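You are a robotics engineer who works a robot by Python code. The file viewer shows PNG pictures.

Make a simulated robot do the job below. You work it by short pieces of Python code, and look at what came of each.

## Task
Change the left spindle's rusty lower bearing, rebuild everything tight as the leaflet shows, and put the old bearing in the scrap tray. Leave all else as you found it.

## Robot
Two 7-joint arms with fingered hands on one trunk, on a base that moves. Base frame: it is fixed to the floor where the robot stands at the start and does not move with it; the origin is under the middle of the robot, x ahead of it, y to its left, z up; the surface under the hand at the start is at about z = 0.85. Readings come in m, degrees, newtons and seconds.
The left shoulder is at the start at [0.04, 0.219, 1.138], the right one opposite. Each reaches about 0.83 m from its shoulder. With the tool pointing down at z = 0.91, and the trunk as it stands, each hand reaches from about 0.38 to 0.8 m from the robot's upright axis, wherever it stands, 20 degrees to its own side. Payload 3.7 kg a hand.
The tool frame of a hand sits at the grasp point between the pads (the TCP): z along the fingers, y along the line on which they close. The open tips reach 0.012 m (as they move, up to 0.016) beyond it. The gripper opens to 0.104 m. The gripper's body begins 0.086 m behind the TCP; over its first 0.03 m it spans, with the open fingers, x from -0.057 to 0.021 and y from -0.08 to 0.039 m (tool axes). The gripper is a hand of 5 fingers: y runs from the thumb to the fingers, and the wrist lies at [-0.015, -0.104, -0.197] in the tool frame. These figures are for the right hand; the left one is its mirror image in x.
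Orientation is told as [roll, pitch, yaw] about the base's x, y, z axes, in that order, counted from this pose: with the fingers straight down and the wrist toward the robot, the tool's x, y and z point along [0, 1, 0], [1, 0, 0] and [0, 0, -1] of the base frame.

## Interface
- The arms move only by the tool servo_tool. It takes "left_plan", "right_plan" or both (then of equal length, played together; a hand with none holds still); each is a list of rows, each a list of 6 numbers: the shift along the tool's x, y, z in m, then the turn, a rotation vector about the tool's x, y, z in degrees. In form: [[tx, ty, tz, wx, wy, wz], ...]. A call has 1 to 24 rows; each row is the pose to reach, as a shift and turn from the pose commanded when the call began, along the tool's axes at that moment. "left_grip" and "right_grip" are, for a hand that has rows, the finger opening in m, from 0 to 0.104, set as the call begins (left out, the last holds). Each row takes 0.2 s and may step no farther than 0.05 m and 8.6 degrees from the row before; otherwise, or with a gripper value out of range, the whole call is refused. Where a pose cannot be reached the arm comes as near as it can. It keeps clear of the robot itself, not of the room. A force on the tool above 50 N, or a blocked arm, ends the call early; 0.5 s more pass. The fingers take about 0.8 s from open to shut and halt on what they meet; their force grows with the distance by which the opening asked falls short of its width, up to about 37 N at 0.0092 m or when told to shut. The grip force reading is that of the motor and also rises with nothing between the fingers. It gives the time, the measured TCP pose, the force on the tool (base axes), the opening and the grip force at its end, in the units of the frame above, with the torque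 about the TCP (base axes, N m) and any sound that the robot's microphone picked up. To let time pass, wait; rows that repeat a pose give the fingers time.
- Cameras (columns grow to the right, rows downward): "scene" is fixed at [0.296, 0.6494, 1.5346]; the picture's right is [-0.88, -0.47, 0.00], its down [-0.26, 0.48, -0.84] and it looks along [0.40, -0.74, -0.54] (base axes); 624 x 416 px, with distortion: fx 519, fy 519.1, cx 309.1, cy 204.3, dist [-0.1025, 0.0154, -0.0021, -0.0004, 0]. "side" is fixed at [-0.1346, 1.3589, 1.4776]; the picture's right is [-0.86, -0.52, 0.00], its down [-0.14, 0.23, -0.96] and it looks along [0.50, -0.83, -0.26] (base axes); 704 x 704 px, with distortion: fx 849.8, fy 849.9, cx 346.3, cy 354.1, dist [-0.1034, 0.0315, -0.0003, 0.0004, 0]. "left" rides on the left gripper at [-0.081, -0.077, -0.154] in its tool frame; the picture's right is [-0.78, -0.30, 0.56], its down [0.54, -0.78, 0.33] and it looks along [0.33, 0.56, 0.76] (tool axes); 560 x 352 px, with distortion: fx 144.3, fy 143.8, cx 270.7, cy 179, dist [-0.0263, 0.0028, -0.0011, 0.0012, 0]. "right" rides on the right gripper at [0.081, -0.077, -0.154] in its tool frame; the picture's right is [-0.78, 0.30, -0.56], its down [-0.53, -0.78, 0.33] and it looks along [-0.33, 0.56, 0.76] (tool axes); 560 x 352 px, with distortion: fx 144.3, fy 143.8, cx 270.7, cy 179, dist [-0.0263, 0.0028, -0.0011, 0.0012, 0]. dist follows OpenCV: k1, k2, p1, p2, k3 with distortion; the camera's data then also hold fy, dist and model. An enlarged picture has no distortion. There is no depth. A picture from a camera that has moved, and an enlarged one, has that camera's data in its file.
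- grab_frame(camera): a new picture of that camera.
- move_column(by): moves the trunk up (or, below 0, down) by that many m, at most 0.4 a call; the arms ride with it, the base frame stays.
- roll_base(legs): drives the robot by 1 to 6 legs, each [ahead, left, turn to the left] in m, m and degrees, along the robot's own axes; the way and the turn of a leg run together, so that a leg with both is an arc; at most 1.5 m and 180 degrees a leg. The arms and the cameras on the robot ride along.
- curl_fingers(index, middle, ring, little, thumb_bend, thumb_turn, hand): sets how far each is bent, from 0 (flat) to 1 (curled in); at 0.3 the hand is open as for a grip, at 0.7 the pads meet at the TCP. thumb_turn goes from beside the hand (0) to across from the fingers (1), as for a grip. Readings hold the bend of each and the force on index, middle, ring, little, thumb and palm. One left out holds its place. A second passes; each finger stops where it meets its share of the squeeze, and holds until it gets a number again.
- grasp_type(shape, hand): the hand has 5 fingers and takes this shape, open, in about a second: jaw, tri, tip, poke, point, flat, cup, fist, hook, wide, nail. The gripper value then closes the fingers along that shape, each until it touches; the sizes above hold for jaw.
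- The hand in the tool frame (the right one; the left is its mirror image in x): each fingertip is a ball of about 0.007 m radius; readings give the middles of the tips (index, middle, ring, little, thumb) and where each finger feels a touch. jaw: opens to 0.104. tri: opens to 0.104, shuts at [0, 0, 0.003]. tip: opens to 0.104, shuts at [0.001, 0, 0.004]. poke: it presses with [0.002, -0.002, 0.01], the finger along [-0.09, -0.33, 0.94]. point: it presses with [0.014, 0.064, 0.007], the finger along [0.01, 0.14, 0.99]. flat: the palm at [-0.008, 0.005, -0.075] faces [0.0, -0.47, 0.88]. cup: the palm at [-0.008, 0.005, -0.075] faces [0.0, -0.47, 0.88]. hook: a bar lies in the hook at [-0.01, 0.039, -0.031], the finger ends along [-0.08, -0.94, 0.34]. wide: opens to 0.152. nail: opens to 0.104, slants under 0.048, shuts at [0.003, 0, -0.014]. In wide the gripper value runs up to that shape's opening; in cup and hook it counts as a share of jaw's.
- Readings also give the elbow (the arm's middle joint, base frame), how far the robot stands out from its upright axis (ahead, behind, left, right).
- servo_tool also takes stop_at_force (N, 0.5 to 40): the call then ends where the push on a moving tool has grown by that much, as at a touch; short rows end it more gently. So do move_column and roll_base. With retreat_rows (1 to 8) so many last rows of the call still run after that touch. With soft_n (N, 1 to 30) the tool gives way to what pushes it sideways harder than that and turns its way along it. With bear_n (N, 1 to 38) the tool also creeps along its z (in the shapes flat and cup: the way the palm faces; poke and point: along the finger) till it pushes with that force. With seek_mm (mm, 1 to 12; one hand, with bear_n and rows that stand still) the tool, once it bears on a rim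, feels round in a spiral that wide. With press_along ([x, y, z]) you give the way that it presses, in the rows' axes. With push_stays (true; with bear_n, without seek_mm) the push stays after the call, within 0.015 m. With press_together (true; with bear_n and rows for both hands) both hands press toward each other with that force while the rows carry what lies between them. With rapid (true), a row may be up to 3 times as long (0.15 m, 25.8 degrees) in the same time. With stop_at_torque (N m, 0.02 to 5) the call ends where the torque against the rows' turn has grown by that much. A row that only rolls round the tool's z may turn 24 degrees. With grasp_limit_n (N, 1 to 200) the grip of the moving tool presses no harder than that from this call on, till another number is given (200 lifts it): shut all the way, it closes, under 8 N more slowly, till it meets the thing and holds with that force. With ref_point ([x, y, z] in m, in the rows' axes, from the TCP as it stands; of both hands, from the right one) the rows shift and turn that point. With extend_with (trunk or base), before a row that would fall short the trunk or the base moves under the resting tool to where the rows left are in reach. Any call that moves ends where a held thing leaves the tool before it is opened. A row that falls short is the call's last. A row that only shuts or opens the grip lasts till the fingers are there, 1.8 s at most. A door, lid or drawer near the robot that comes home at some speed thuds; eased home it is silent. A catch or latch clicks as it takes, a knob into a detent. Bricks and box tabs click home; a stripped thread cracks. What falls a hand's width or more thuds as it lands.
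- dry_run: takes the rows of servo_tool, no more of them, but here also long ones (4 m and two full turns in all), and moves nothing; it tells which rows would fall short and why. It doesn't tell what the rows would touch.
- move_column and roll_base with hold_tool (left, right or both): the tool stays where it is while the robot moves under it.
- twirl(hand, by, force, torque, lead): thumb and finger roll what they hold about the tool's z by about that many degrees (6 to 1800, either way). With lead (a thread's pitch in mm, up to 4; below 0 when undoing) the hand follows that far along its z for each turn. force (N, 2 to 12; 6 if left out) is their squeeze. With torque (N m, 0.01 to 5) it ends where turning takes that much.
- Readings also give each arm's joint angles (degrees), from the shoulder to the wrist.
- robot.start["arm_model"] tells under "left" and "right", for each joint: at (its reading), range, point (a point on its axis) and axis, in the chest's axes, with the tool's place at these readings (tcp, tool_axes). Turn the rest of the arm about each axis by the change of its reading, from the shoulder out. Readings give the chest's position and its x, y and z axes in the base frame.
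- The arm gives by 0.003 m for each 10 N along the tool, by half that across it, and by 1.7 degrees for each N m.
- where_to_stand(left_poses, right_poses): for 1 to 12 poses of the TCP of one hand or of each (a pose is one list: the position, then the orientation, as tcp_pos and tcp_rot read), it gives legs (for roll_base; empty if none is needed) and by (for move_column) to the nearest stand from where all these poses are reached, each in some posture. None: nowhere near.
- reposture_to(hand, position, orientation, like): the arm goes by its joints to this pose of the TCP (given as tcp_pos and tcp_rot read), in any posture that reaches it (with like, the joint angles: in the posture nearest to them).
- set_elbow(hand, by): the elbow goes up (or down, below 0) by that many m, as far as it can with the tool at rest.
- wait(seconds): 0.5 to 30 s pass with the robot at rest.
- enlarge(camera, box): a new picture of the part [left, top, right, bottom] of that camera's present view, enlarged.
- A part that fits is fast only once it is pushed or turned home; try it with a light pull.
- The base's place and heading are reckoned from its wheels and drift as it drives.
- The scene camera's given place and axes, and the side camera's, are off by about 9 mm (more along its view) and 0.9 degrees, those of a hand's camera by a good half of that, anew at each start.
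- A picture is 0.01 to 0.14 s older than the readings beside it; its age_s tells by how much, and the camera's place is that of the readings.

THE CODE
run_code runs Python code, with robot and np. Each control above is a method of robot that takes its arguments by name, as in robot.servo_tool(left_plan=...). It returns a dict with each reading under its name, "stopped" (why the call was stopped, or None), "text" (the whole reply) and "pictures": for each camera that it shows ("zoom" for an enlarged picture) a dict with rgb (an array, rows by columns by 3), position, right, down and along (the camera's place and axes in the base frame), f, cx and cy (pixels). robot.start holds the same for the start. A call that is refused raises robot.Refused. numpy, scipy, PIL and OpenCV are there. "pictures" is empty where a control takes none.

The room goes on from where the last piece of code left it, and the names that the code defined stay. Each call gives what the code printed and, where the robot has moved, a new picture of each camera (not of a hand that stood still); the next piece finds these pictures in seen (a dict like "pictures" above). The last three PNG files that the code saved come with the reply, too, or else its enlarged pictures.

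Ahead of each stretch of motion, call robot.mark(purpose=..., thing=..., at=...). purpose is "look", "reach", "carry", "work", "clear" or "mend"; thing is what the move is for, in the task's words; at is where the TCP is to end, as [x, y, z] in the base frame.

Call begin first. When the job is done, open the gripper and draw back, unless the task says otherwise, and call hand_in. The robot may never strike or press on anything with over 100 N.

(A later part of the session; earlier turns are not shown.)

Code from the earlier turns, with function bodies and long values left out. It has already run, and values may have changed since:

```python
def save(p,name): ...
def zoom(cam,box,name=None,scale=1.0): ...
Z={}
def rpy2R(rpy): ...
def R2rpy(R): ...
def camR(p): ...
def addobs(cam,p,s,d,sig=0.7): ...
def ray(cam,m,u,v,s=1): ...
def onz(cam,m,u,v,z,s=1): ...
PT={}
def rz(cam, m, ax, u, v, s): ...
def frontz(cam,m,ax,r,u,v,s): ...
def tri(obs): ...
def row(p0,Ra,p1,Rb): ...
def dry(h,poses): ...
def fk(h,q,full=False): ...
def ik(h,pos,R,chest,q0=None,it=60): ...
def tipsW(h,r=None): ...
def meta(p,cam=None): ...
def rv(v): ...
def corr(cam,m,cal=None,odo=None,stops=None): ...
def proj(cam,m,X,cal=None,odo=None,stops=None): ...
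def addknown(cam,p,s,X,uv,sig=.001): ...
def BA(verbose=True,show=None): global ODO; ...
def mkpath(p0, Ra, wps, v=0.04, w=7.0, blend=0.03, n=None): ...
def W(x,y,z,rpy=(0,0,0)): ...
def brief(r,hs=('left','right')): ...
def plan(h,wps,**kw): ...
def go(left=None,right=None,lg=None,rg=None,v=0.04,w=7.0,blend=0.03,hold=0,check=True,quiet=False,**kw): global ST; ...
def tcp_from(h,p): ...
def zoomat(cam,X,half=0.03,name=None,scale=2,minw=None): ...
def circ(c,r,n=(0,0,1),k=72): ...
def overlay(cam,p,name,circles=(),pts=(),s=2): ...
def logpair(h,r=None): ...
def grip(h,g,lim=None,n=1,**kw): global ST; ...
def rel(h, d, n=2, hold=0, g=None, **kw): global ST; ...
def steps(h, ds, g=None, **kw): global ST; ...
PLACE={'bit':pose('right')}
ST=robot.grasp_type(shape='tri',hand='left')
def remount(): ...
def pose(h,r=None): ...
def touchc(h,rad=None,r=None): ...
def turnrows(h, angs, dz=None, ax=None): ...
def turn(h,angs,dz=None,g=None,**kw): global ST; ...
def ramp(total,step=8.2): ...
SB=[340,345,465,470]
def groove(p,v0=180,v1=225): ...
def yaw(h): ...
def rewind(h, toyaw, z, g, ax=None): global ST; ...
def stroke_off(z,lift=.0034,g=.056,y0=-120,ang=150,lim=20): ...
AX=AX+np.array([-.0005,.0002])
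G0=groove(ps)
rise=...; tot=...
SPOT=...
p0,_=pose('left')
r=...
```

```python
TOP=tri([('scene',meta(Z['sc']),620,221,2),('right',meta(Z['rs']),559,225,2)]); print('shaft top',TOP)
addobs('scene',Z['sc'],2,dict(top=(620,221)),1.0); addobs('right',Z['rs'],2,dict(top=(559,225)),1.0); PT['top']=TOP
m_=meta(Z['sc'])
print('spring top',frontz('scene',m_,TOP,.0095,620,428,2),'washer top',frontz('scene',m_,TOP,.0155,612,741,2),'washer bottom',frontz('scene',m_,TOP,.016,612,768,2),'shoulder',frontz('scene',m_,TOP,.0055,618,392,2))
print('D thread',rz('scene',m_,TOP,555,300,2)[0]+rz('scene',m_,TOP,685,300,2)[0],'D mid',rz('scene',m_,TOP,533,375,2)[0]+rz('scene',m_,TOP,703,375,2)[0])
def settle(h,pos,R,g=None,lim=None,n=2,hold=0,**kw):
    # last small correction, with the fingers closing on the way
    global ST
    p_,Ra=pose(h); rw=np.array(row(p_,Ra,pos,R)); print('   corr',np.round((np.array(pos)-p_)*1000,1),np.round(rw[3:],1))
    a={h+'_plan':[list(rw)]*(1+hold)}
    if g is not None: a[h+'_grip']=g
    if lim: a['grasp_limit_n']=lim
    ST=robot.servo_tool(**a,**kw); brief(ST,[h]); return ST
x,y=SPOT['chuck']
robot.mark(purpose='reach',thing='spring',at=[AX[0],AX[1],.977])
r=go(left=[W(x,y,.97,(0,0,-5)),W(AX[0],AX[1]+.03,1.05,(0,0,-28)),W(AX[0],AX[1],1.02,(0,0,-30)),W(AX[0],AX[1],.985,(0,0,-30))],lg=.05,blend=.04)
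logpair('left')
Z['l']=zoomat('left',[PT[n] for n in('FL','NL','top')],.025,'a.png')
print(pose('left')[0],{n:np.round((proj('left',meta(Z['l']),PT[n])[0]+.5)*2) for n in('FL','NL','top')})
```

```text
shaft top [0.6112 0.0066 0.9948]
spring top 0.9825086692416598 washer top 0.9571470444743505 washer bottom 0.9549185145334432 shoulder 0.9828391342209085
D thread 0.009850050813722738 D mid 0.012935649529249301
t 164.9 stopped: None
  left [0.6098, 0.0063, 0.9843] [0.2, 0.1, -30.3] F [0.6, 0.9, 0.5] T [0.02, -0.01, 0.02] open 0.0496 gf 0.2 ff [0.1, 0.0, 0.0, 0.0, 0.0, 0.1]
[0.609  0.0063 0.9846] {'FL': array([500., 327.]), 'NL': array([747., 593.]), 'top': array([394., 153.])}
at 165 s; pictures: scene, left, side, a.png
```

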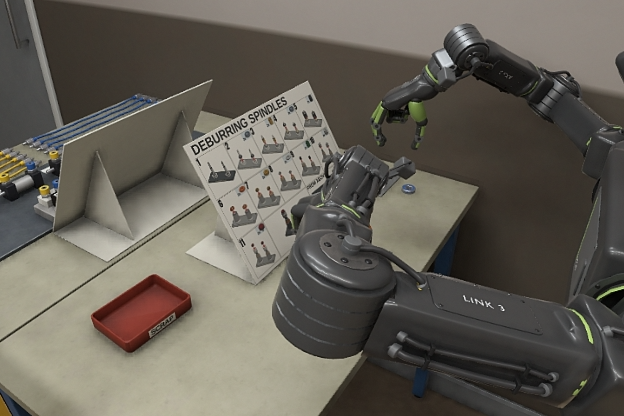

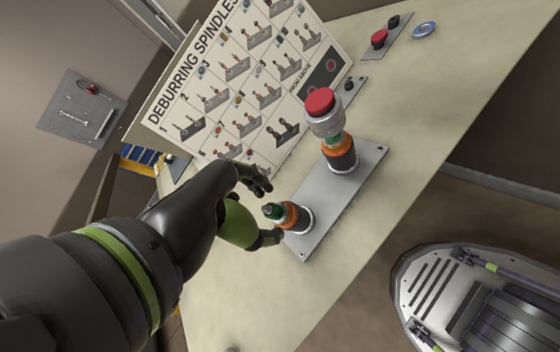

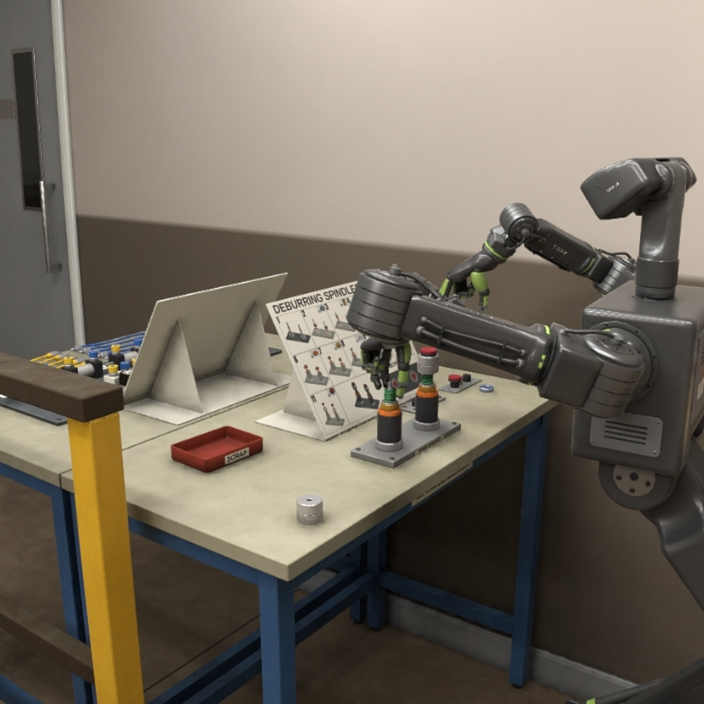

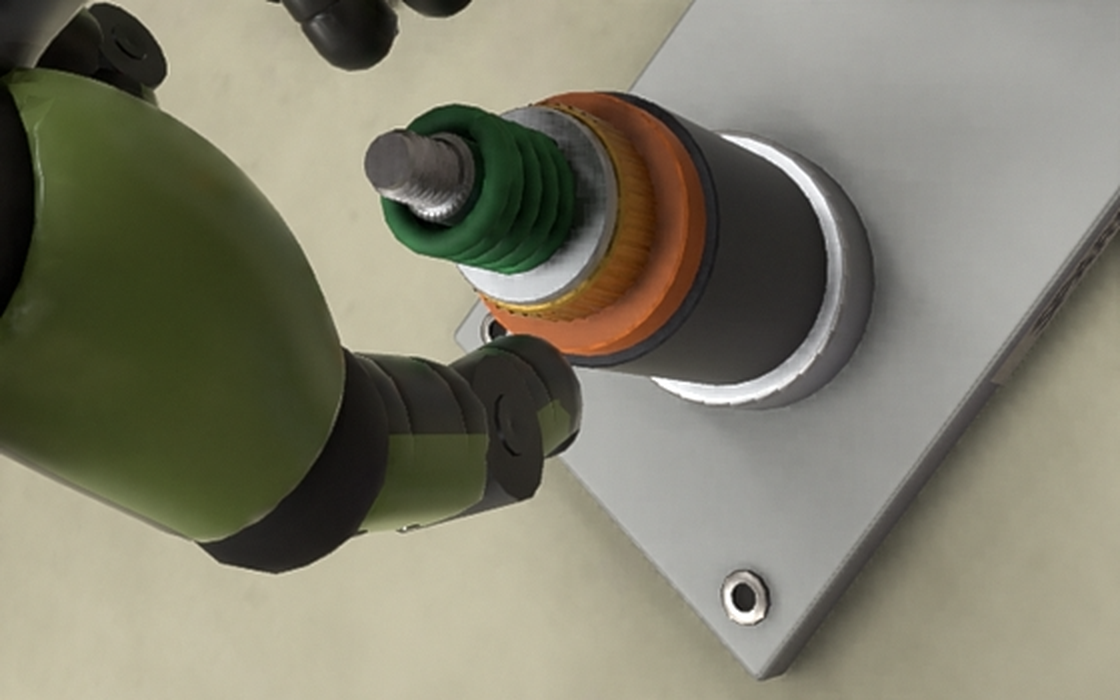

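```python
addobs('left',Z['l'],2,dict(top=(389,157),NL=(744,597)),1.0)
AX=np.array([.6110,.0068]); ZTOP=TOP[2]
r=settle('left',[*AX,.977],rpy2R([0,0,-30]),g=0.0,lim=10,hold=3); touchc('left')
p0,_=pose('left'); print(p0)
x,y=SPOT['spring']
robot.mark(purpose='carry',thing='spring to the bench',at=[x,y,.872])
r=rel('left',[0,0,.012],n=3,stop_at_force=4); touchc('left')
Z['r']=zoomat('right',[*AX,.975],.04,'a.png')
```

```text
corr [ 2.   0.5 -7.6] [-0.1 -0.1 -0.2]
t 166.2 stopped: None
  left [0.6113, 0.0071, 0.9762] [-0.1, 0.2, -29.9] F [-0.04, 0.11, -0.02] T [0.01, -0.01, -0.01] open 0.0163 gf 0.1 ff [1.3, 0.0, 0.1, 0.0, 1.2, 0.0]
   touch [[-0.0075, 0.0091, 0.0051], None, None, None, [0.0011, -0.012, 0.0035]]
[0.6114 0.0077 0.976 ]
t 167.3 stopped: None
  left [0.6116, 0.0059, 0.9887] [-0.1, 0.3, -29.9] F [-0.3, -0.4, -0.1] T [0.0, -0.02, -0.01] open 0.0123 gf 7.7 ff [5.6, 3.1, 0.0, 0.1, 8.0, 0.1]
   touch centre [ 1.  -0.6 11.3] z [5.  4.4 3. ]
at 167 s; pictures: scene, left, side, a.png
```

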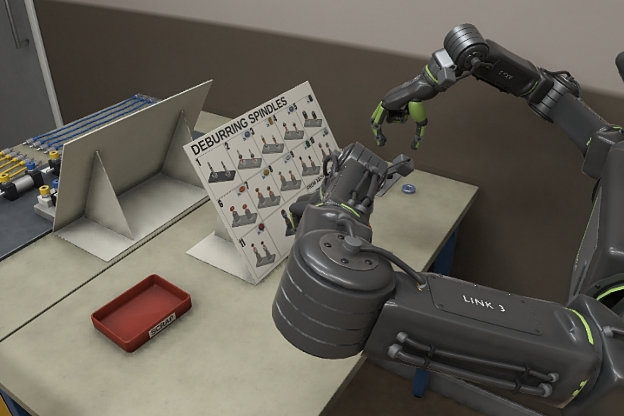

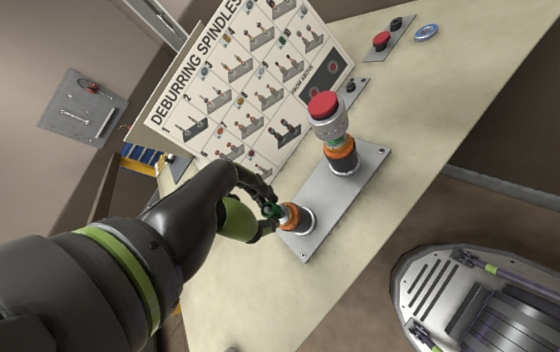

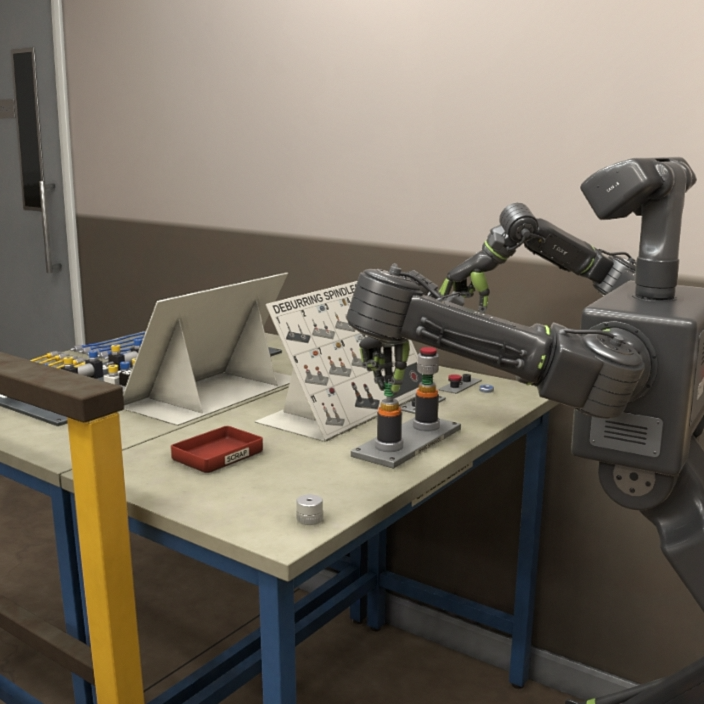

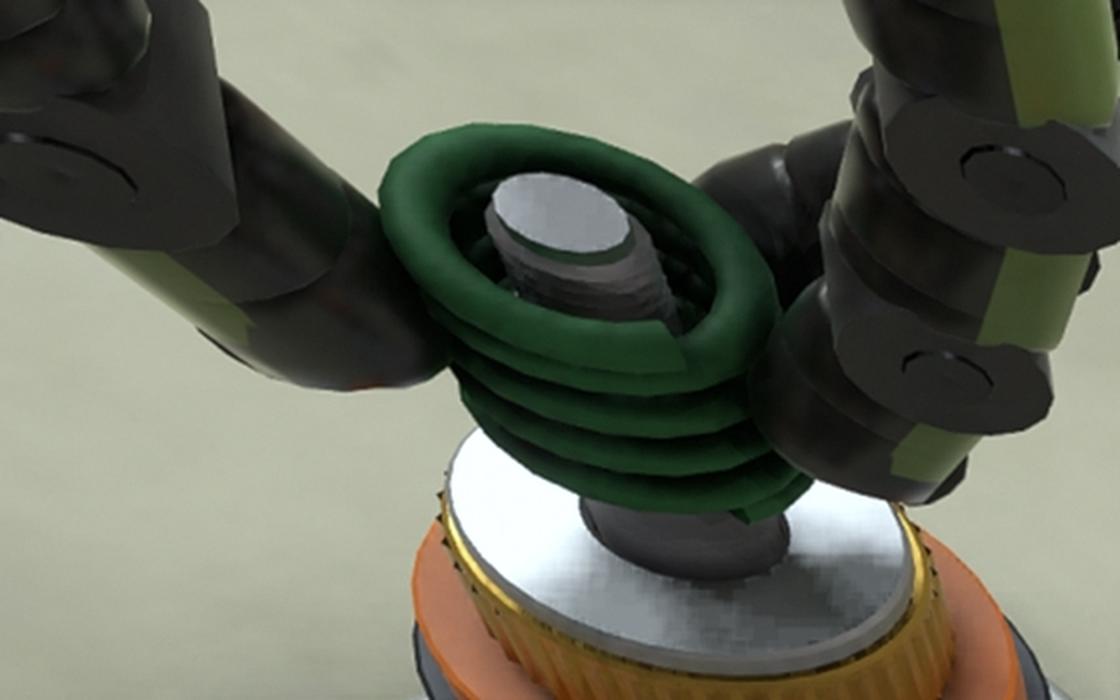

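```python
def carry_to(h,name,zhover,rpy,zup=1.035,rpy0=None):
    p0,R=pose(h); x,y=SPOT[name]; d=np.array([x,y])-p0[:2]; L=np.linalg.norm(d); u=d/L
    mid=np.array([x,y])-u*.02
    return go(**{h:[(np.array([AX[0],AX[1],zup+.02])+np.r_[p0[:2]-AX,0],R),W(mid[0],mid[1],max(zhover+.09,zup-.06),rpy),W(x,y,zhover+.04,rpy),W(x,y,zhover,rpy)]},blend=.025)
r=carry_to('left','spring',.881,(0,0,-10)); touchc('left')
r=rel('left',[0,0,-.016],n=4,stop_at_force=1.5)
PLACE['spring']=pose('left'); print(PLACE['spring'][0])
Z['s']=zoomat('side',[[*SPOT['spring'],.87]],.06,'b.png',1.2)
```

```text
t 171.0 stopped: None
  left [0.6917, 0.3363, 0.8798] [0.0, -0.3, -9.9] F [0.5, 0.9, 0.0] T [0.01, 0.03, 0.01] open 0.0139 gf 9.9 ff [7.1, 3.5, 0.1, 0.0, 10.1, 0.0]
   touch centre [ 0.4 -0.8 12.1] z [2.8 3.4 3.1]
t 172.5 stopped: stopped in row 4 (left hand): the force on the tool changed by as much as was asked; the commanded pose now lies on the row's line, as far along as the tool got
  left [0.6913, 0.3362, 0.8699] [0.0, -0.3, -10.0] F [-1.0, -0.5, 0.5] T [-0.03, 0.0, -0.04] open 0.014 gf 9.9 ff [7.7, 3.7, 0.0, 0.0, 10.4, 0.0]
[0.6912 0.3367 0.869 ]
at 173 s; pictures: scene, left, side, b.png
```

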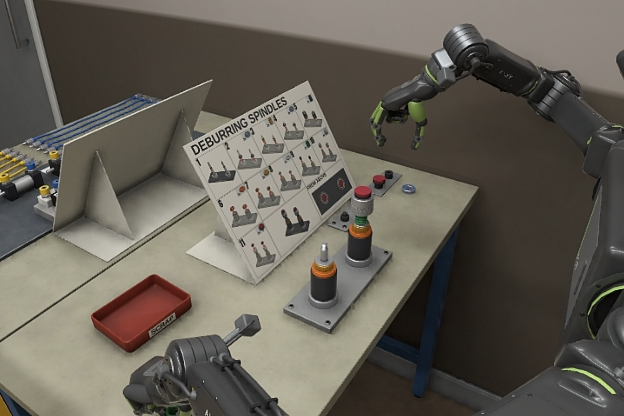

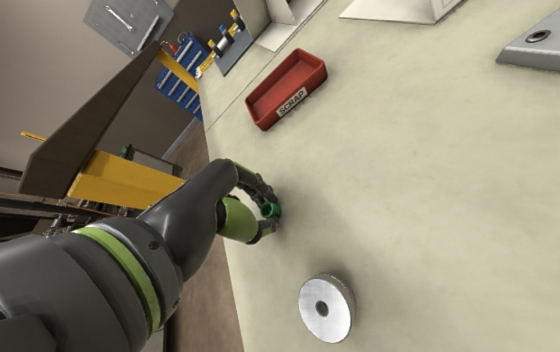

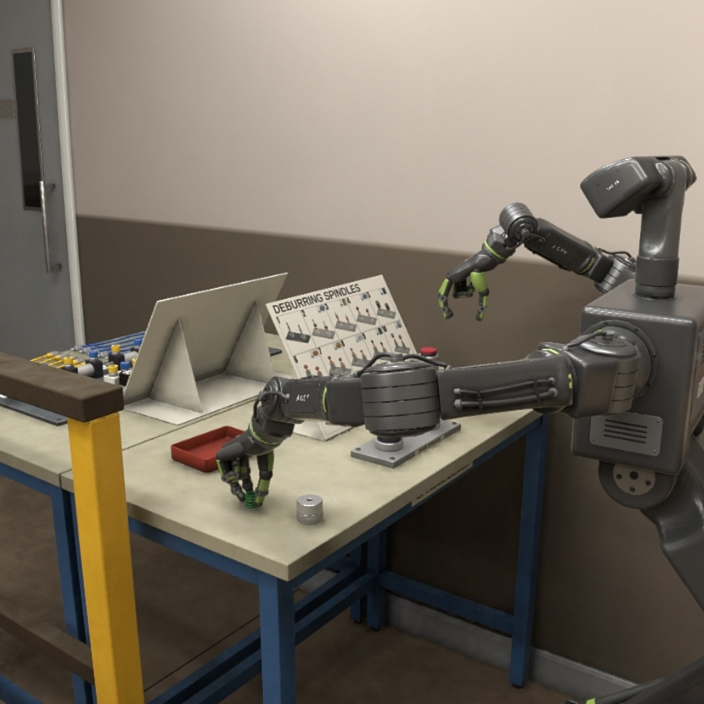

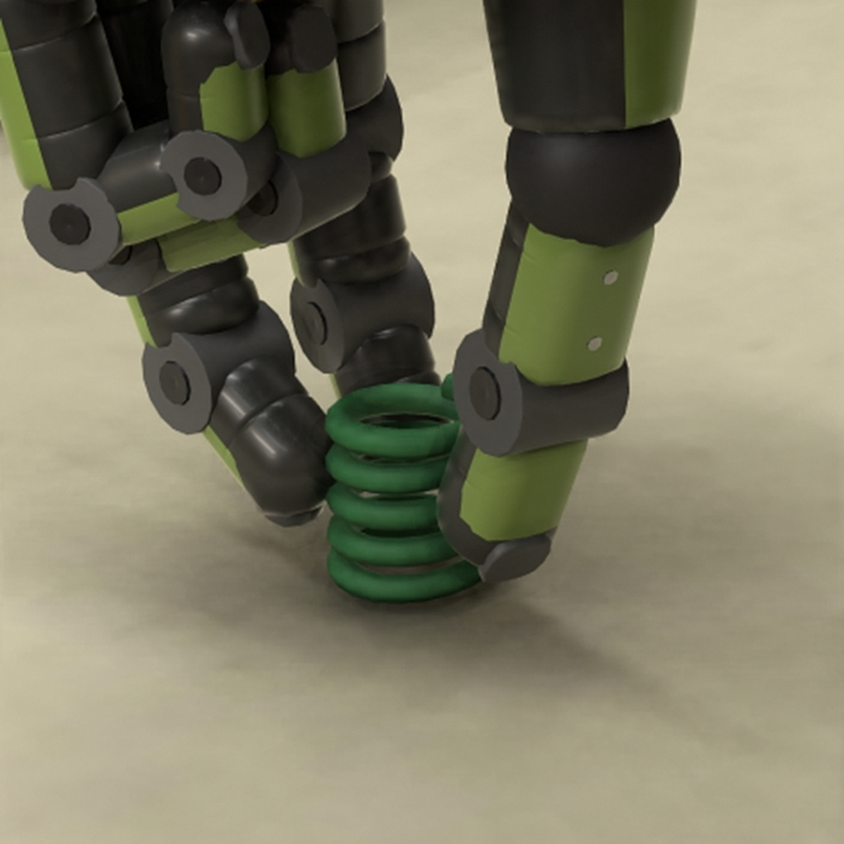

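```python
robot.mark(purpose='clear',thing='spring',at=[.68,.32,.94])
r=grip('left',.046)
robot.mark(purpose='reach',thing='washer',at=[AX[0],AX[1],.963])
r=go(left=[W(.691,.336,.92,(0,0,-10)),W(.68,.32,.945,(0,0,-20))],right=[W(AX[0],AX[1]-.02,1.075,(0,0,15)),W(AX[0],AX[1],1.02,(0,0,15)),W(AX[0],AX[1],.972,(0,0,15))],rg=.05,v=.035)
logpair('right'); print(pose('right')[0],r['right_fingertips'])
Z['r']=zoomat('right',[*AX,.965],.04,'a.png'); Z['sc']=zoomat('scene',[*AX,.97],.05,'b.png'); Z['l']=zoomat('left',[*AX,.97],.05,'c.png')
```

```text
t 174.0 stopped: None
  left [0.6912, 0.3364, 0.8699] [0.0, -0.3, -9.9] F [0.03, -0.14, 0.14] T [0.0, -0.02, 0.0] open 0.0466 gf 0.1 ff [0.0, 0.0, 0.0, 0.0, 0.1, 0.1]
   tips [-0.0091, 0.0301, 0.004] [0.0084, 0.0303, 0.002] [-0.0003, -0.0317, 0.003]
t 177.6 stopped: None
  left [0.6797, 0.3177, 0.9437] [-0.1, 0.1, -20.2] F [1.0, 0.7, -0.3] T [0.03, -0.03, 0.0] open 0.0466 gf 0.1 ff [0.0, 0.0, 0.0, 0.1, 0.1, 0.1]
  right [0.6111, 0.0069, 0.9708] [-0.3, 0.0, 15.0] F [0.6, 0.4, 0.3] T [-0.01, 0.0, 0.01] open 0.0506 gf 0.1 ff [0.1, 0.0, 0.0, 0.1, 0.0, 0.0]
[0.6112 0.0066 0.9712] [[0.0094, 0.0317, 0.0034], [-0.0089, 0.0316, 0.0035], [-0.0251, -0.0069, -0.0556], [-0.0359, -0.0079, -0.0621], [0.0008, -0.0325, 0.0034]]
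at 178 s; pictures: scene, right, left, side, a.png, b.png, c.png
```

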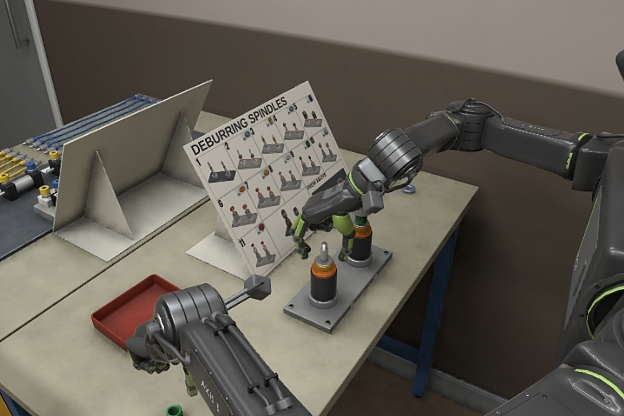

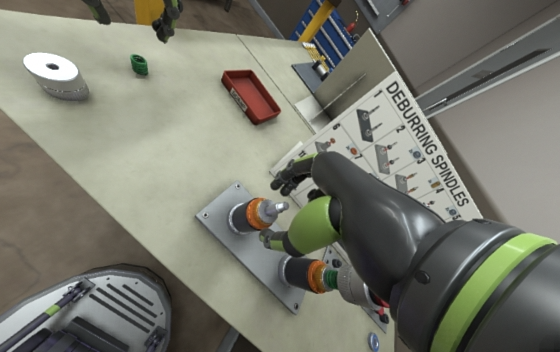

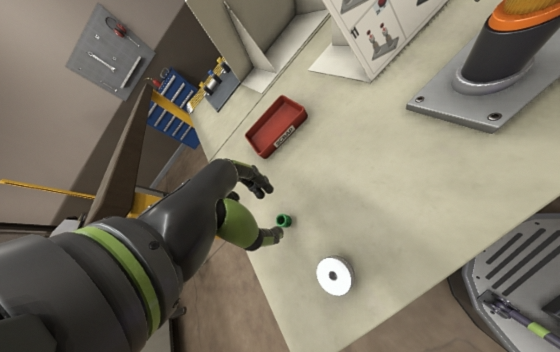

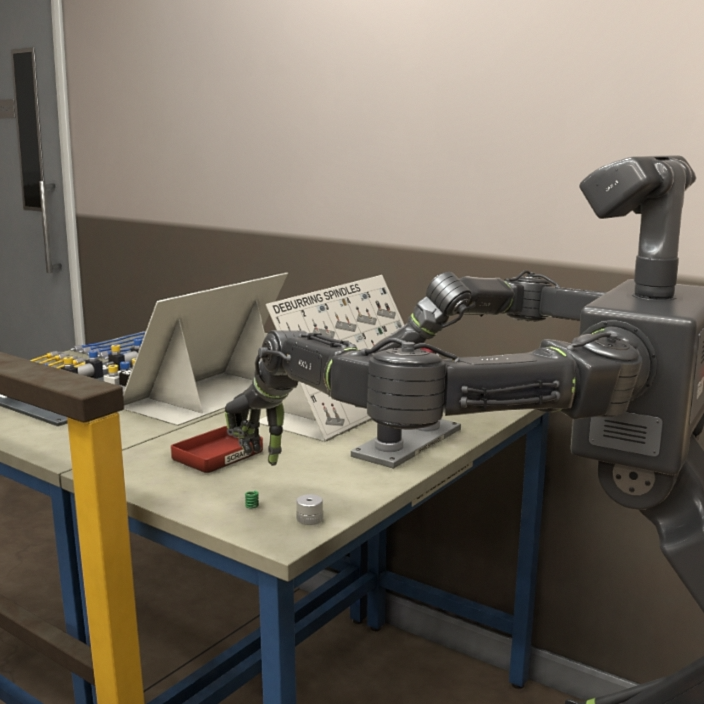

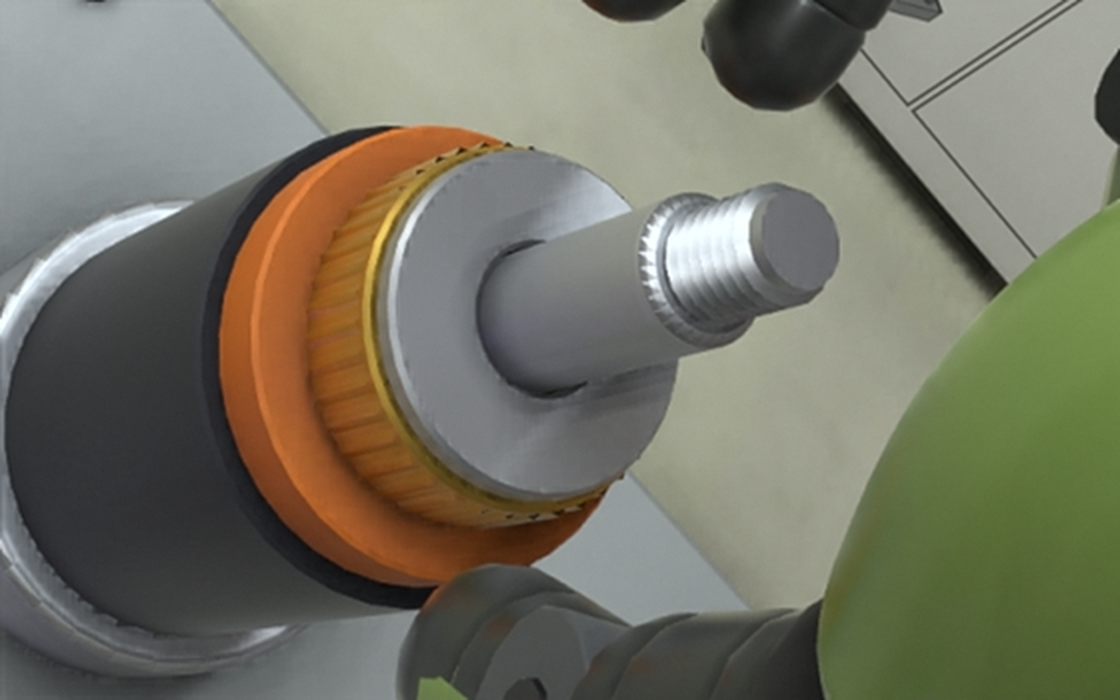

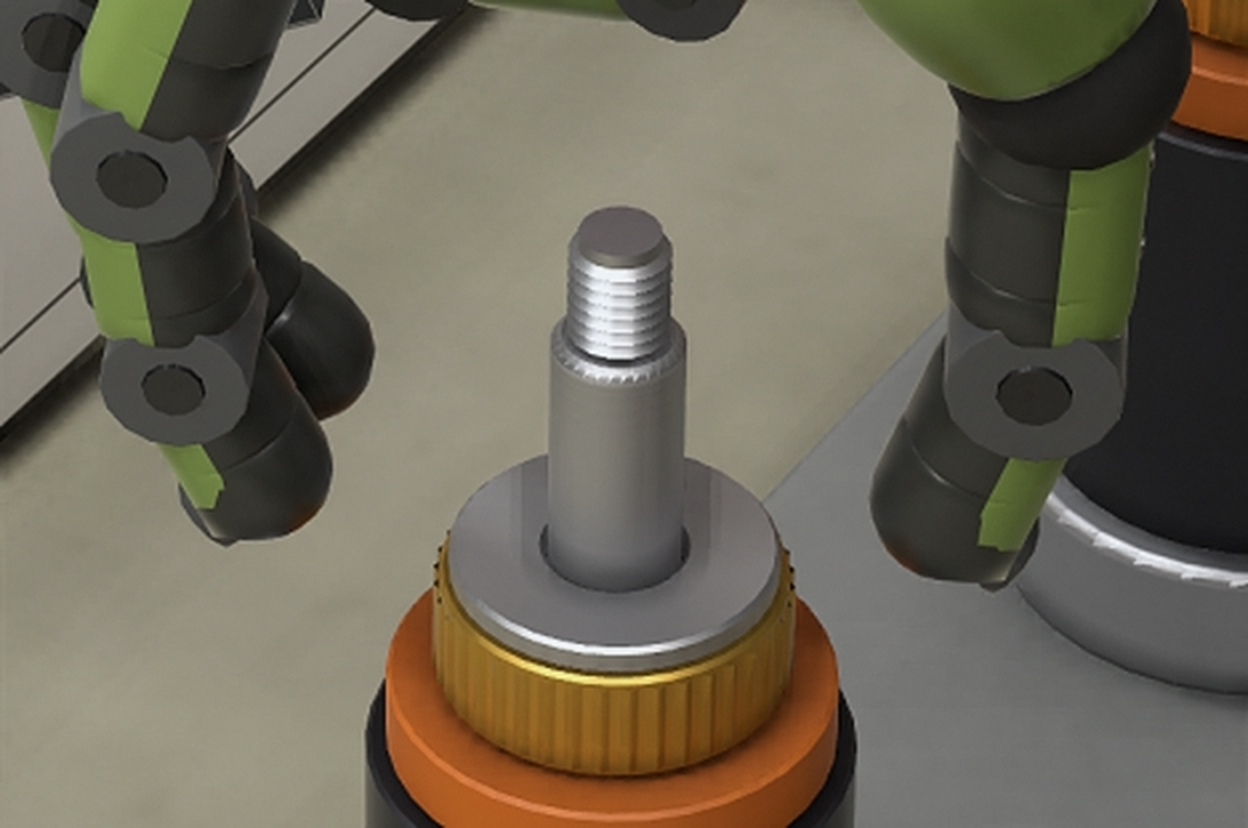

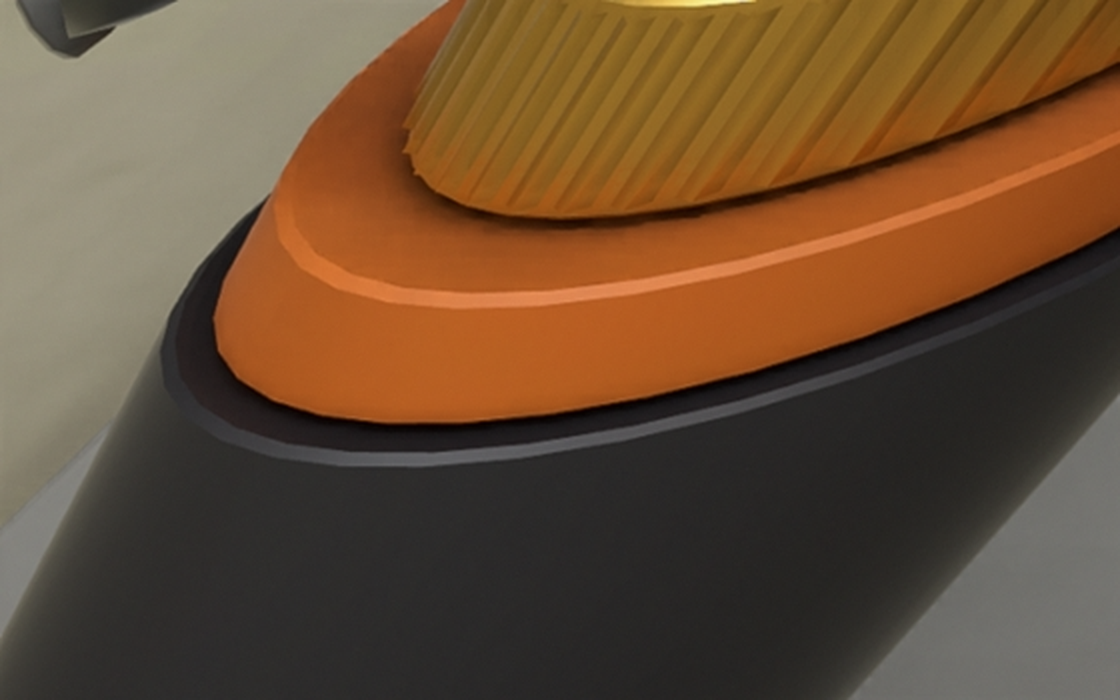

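```python
mr,ms_=meta(Z['r']),meta(Z['sc'])
p_,R=pose('right'); T=p_+np.array(ST['right_fingertips'])@R.T
print('read',T[[0,1,4]])
print('index',tri([('right',mr,634,-52,2),('scene',ms_,262,472,2)]),'middle',tri([('right',mr,779,38,2),('scene',ms_,308,352,2)]),'thumb',tri([('right',mr,495,660,2),('scene',ms_,950,502,2)]))
top=tri([('right',mr,800,242,2),('scene',ms_,620,231,2)]); print('top',top)
print('washer centre',tri([('right',mr,539,320,2),('scene',ms_,615,548,2)]))
C=[([*top[:2],.9572],.0155),([*top[:2],.9547],.016),([*top[:2],.954],.0173),([*top[:2],.9572],.007)]
overlay('right',Z['r'],'a.png',C,T[[0,1,4]]); overlay('scene',Z['sc'],'b.png',C,T[[0,1,4]])
```

```text
read [[ 0.6394  0.0239  0.9678]
 [ 0.644   0.0062  0.9678]
 [ 0.5796 -0.001   0.9678]]
index [0.641  0.024  0.9681] middle [0.645  0.0072 0.9696] thumb [ 0.5803 -0.0014  0.9688]
top [0.6113 0.0071 0.9957]
washer centre [0.6113 0.0071 0.9575]
at 178 s; pictures: a.png, b.png
```

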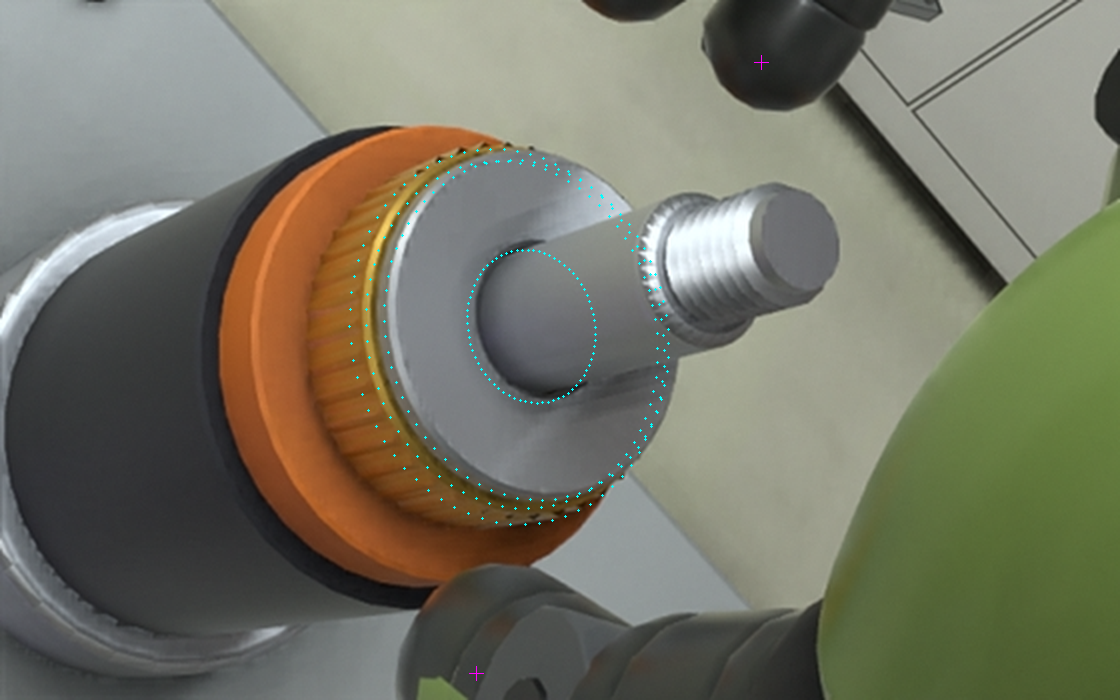

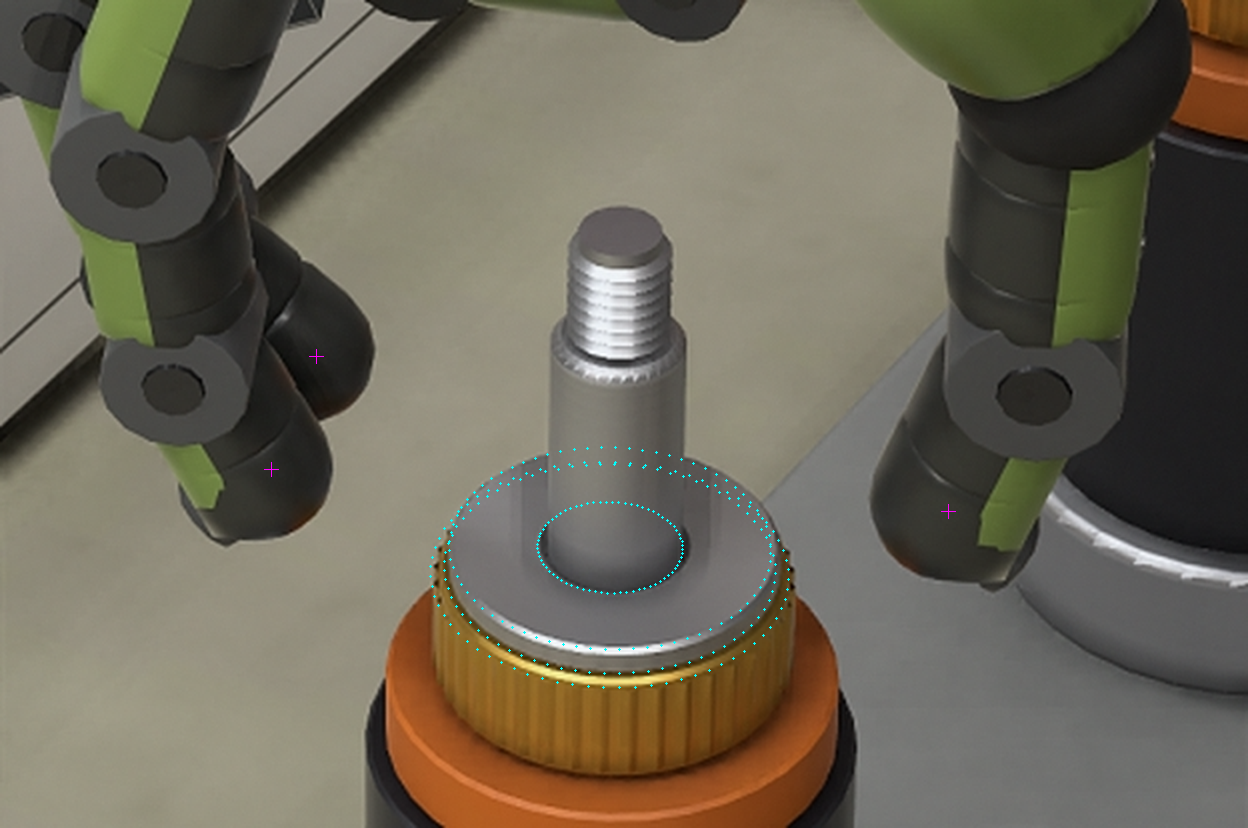

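```python
r=steps('right',[[0,.0002,-.005],[0,.0002,-.0095]],g=.04)
print(pose('right')[0])
r=grip('right',0.0,9); touchc('right'); print(r.get('right_touch'))
Z['r']=zoomat('right',[*AX,.96],.035,'a.png'); Z['sc']=zoomat('scene',[*AX,.965],.045,'b.png')
```

```text
t 178.5 stopped: None
  right [0.6114, 0.0068, 0.9637] [-0.3, 0.0, 14.9] F [-0.1, -0.2, 0.7] T [0.02, -0.01, -0.02] open 0.0375 gf 0.1 ff [0.0, 0.1, 0.1, 0.0, 0.1, 0.0]
[0.6112 0.0063 0.9632]
t 179.8 stopped: None
  right [0.6106, 0.0066, 0.9636] [-0.2, -0.1, 15.0] F [0.49, 0.59, 1.41] T [0.01, 0.01, 0.0] open 0.0217 gf 5.1 ff [3.1, 2.4, 0.0, 0.0, 5.0, 0.0]
   tips [0.0092, 0.0171, 0.0039] [-0.0091, 0.0185, 0.0037] [-0.0003, -0.0198, 0.0031]
   touch centre [-1.7 -0.4 15.5] z [7.  9.8 7.6]
[[0.0066, 0.0127, 0.007], [-0.0048, 0.0148, 0.0098], None, None, [0.0005, -0.0158, 0.0076]]
at 180 s; pictures: scene, right, side, a.png, b.png
```

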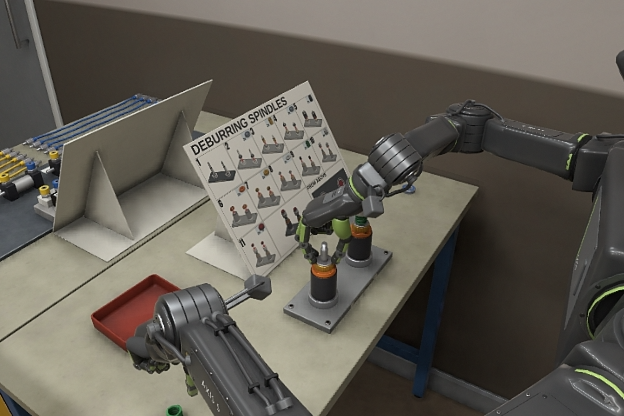

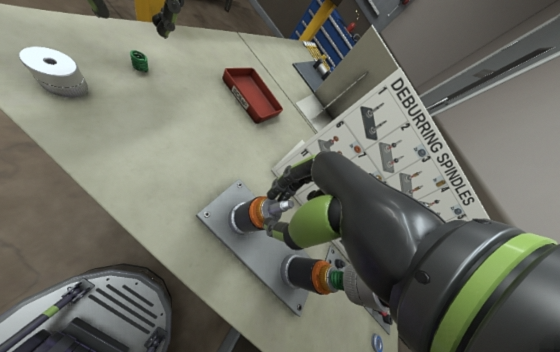

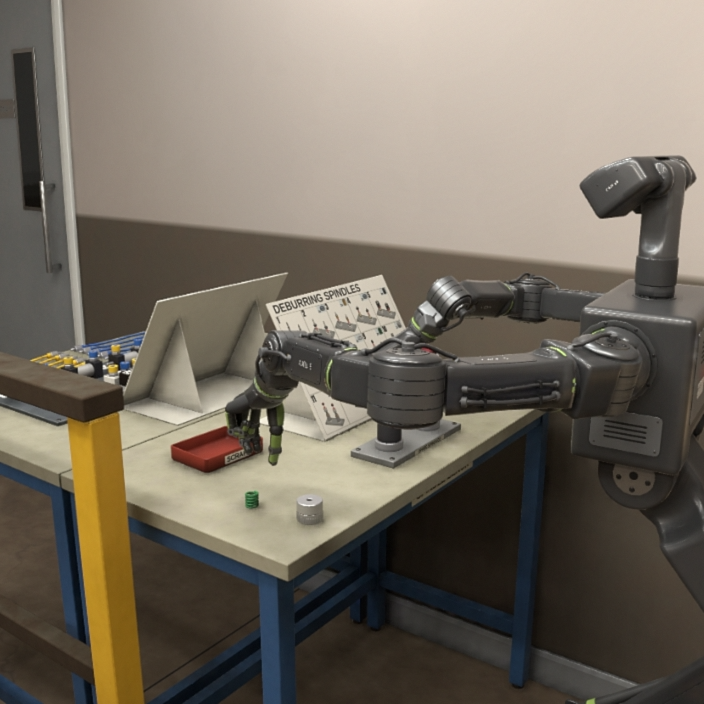

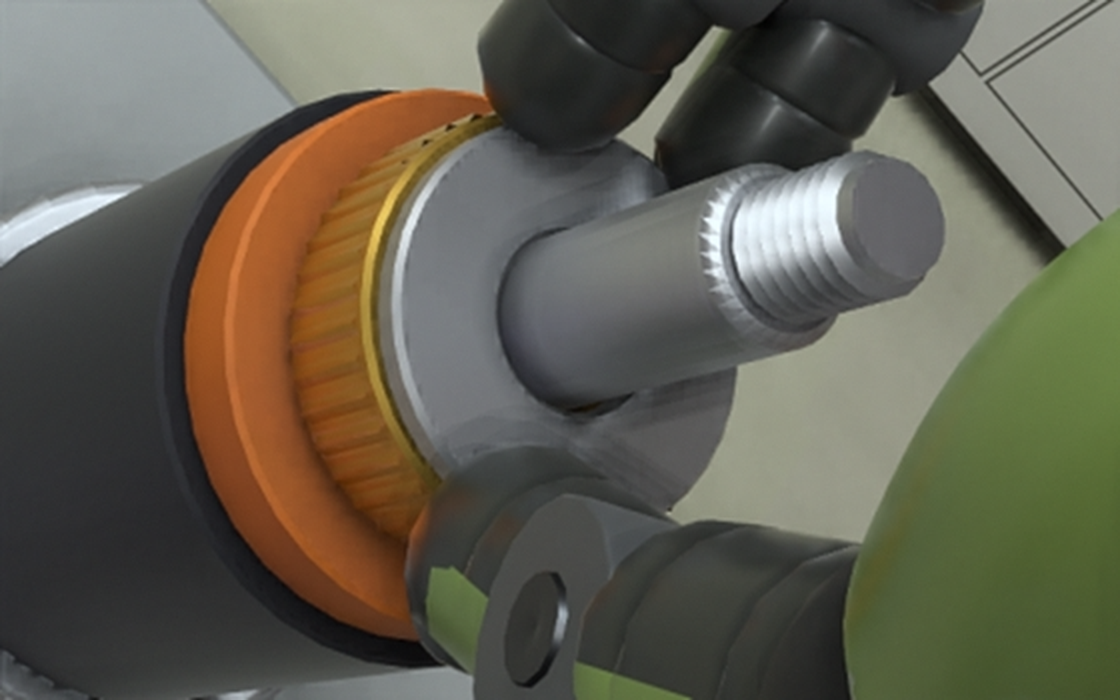

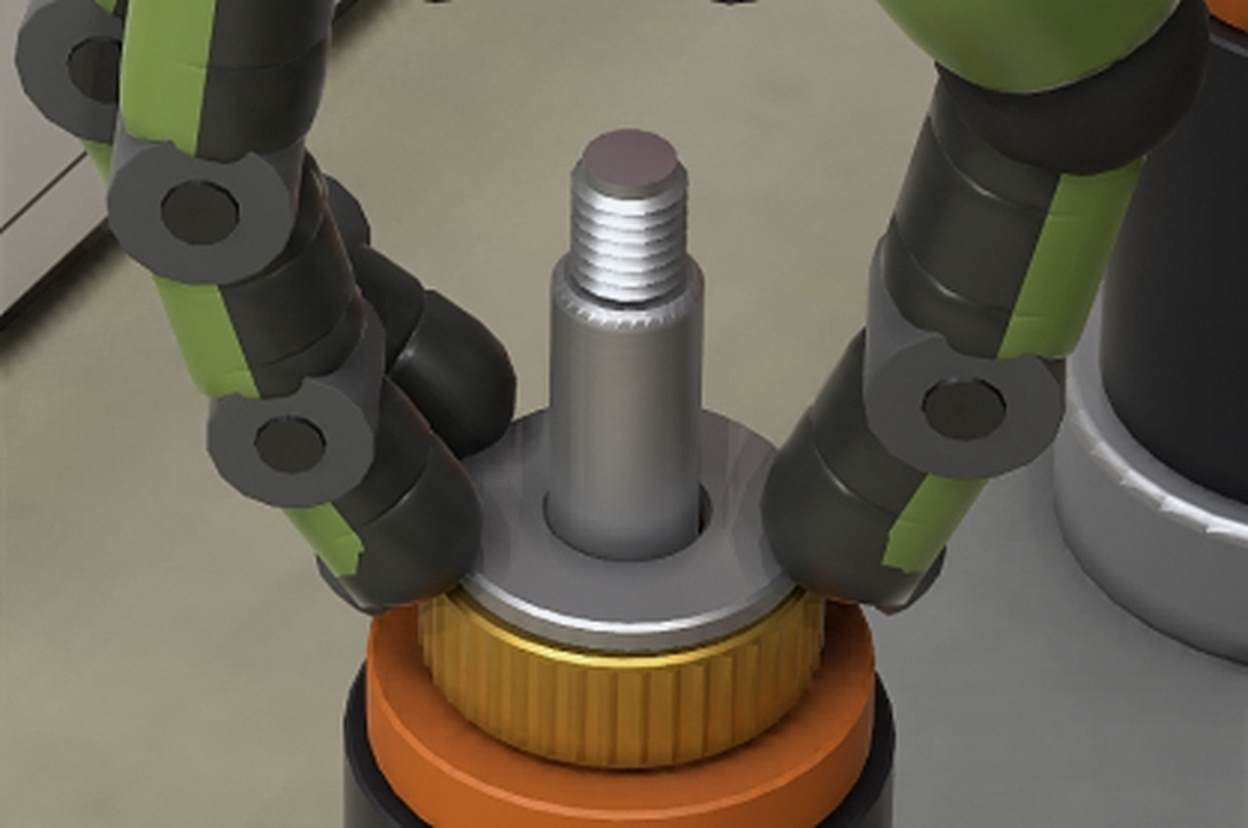

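```python
robot.mark(purpose='mend',thing='washer',at=[AX[0],AX[1],.9612])
r=steps('right',[[0,0,0],[0,0,-.002],[0,0,-.002]],g=.034)
print(pose('right')[0])
r=grip('right',0.0,9,n=2); touchc('right'); print(r.get('right_touch'))
Z['sc']=zoomat('scene',[*AX,.965],.045,'b.png')
```

```text
t 181.2 stopped: None
  right [0.6113, 0.0062, 0.9598] [-0.3, 0.0, 15.0] F [-0.2, 0.2, 0.5] T [-0.03, -0.01, 0.04] open 0.0317 gf 0.1 ff [0.1, 0.0, 0.1, 0.1, 0.0, 0.0]
[0.6096 0.0054 0.9597]
t 182.5 stopped: None
  right [0.6096, 0.0064, 0.9622] [-0.3, 0.0, 14.9] F [0.75, 0.21, 0.89] T [-0.04, 0.04, -0.02] open 0.0224 gf 8.7 ff [4.1, 4.4, 0.0, 0.1, 7.3, 0.0]
   tips [0.0086, 0.0178, 0.0037] [-0.0086, 0.0185, 0.0048] [0.0004, -0.0195, 0.0031]
   touch centre [ 0.3  1.1 16.2] z [5.  5.9 5.2]
[[0.0075, 0.0156, 0.005], [-0.0065, 0.0158, 0.0059], None, None, [0.0002, -0.0151, 0.0052]]
at 183 s; pictures: scene, side, b.png
```

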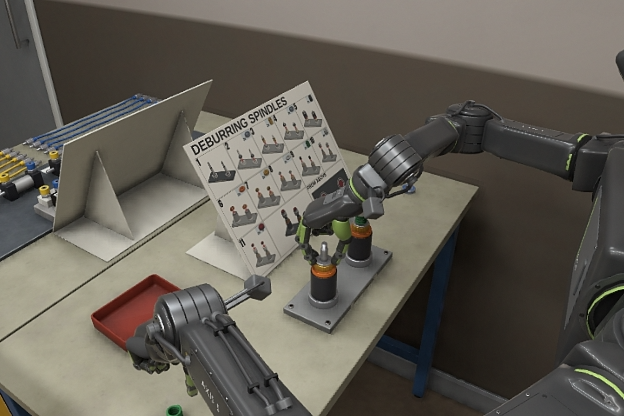

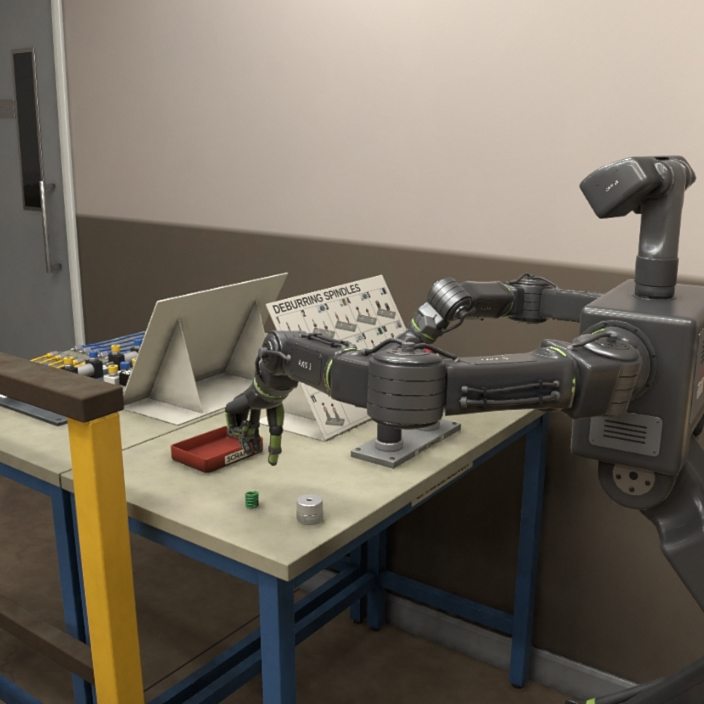

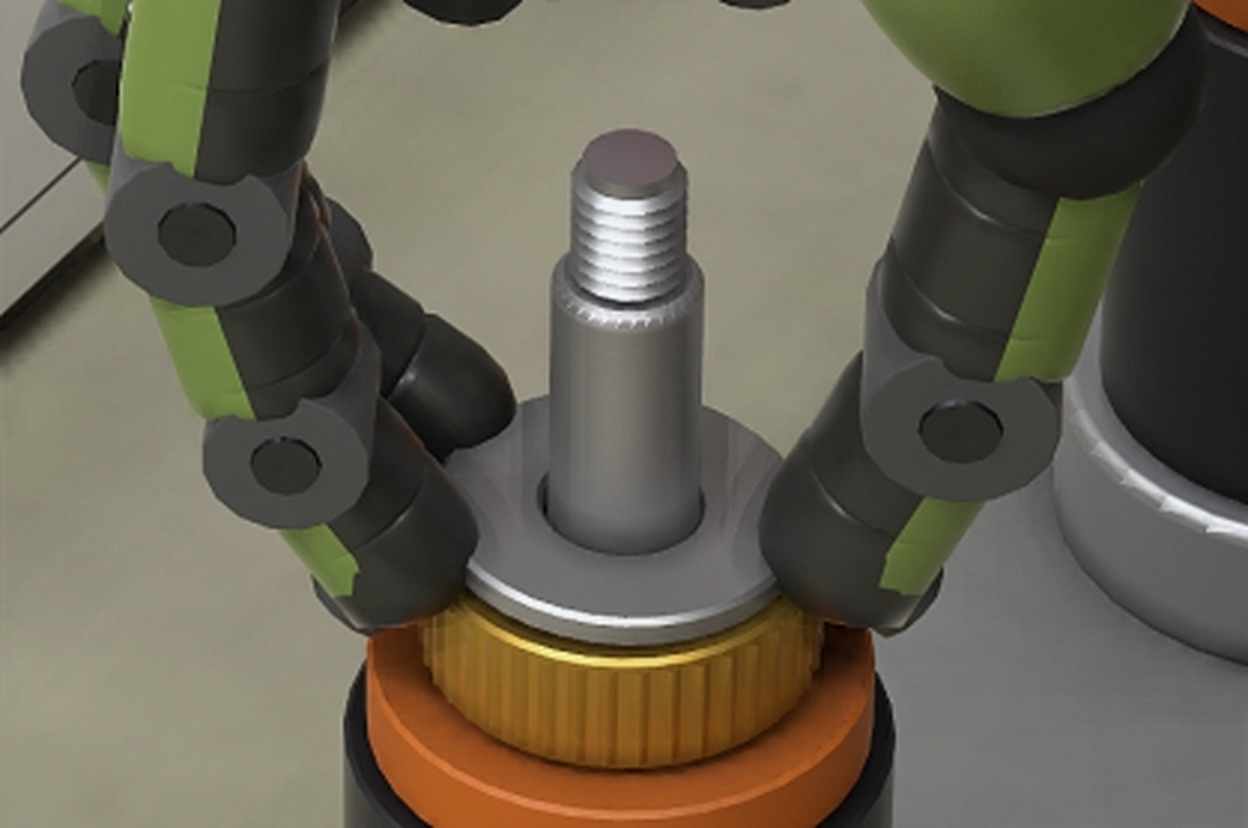

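```python
P1=PT['p1']
robot.mark(purpose='carry',thing='washer to its peg',at=[P1[0],P1[1],.877])
r=rel('right',[0,0,.03],n=6,stop_at_force=3); touchc('right')
Z['sc']=zoomat('scene',[*AX,.985],.045,'b.png'); Z['r']=zoomat('right',[*AX,.985],.035,'a.png')
```

```text
t 183.5 stopped: stopped in row 3 (right hand): the force on the tool changed by as much as was asked; the commanded pose now lies on the row's line, as far along as the tool got
  right [0.6103, 0.0068, 0.9667] [-0.2, -0.1, 14.9] F [2.9, 0.0, 1.2] T [-0.01, -0.03, -0.06] open 0.0181 gf 9.3 ff [4.9, 3.8, 0.0, 0.0, 6.4, 0.0]
   touch centre [ 1.   0.1 14.9] z [5.1 5.1 9.5]
at 184 s; pictures: scene, right, side, b.png, a.png
```

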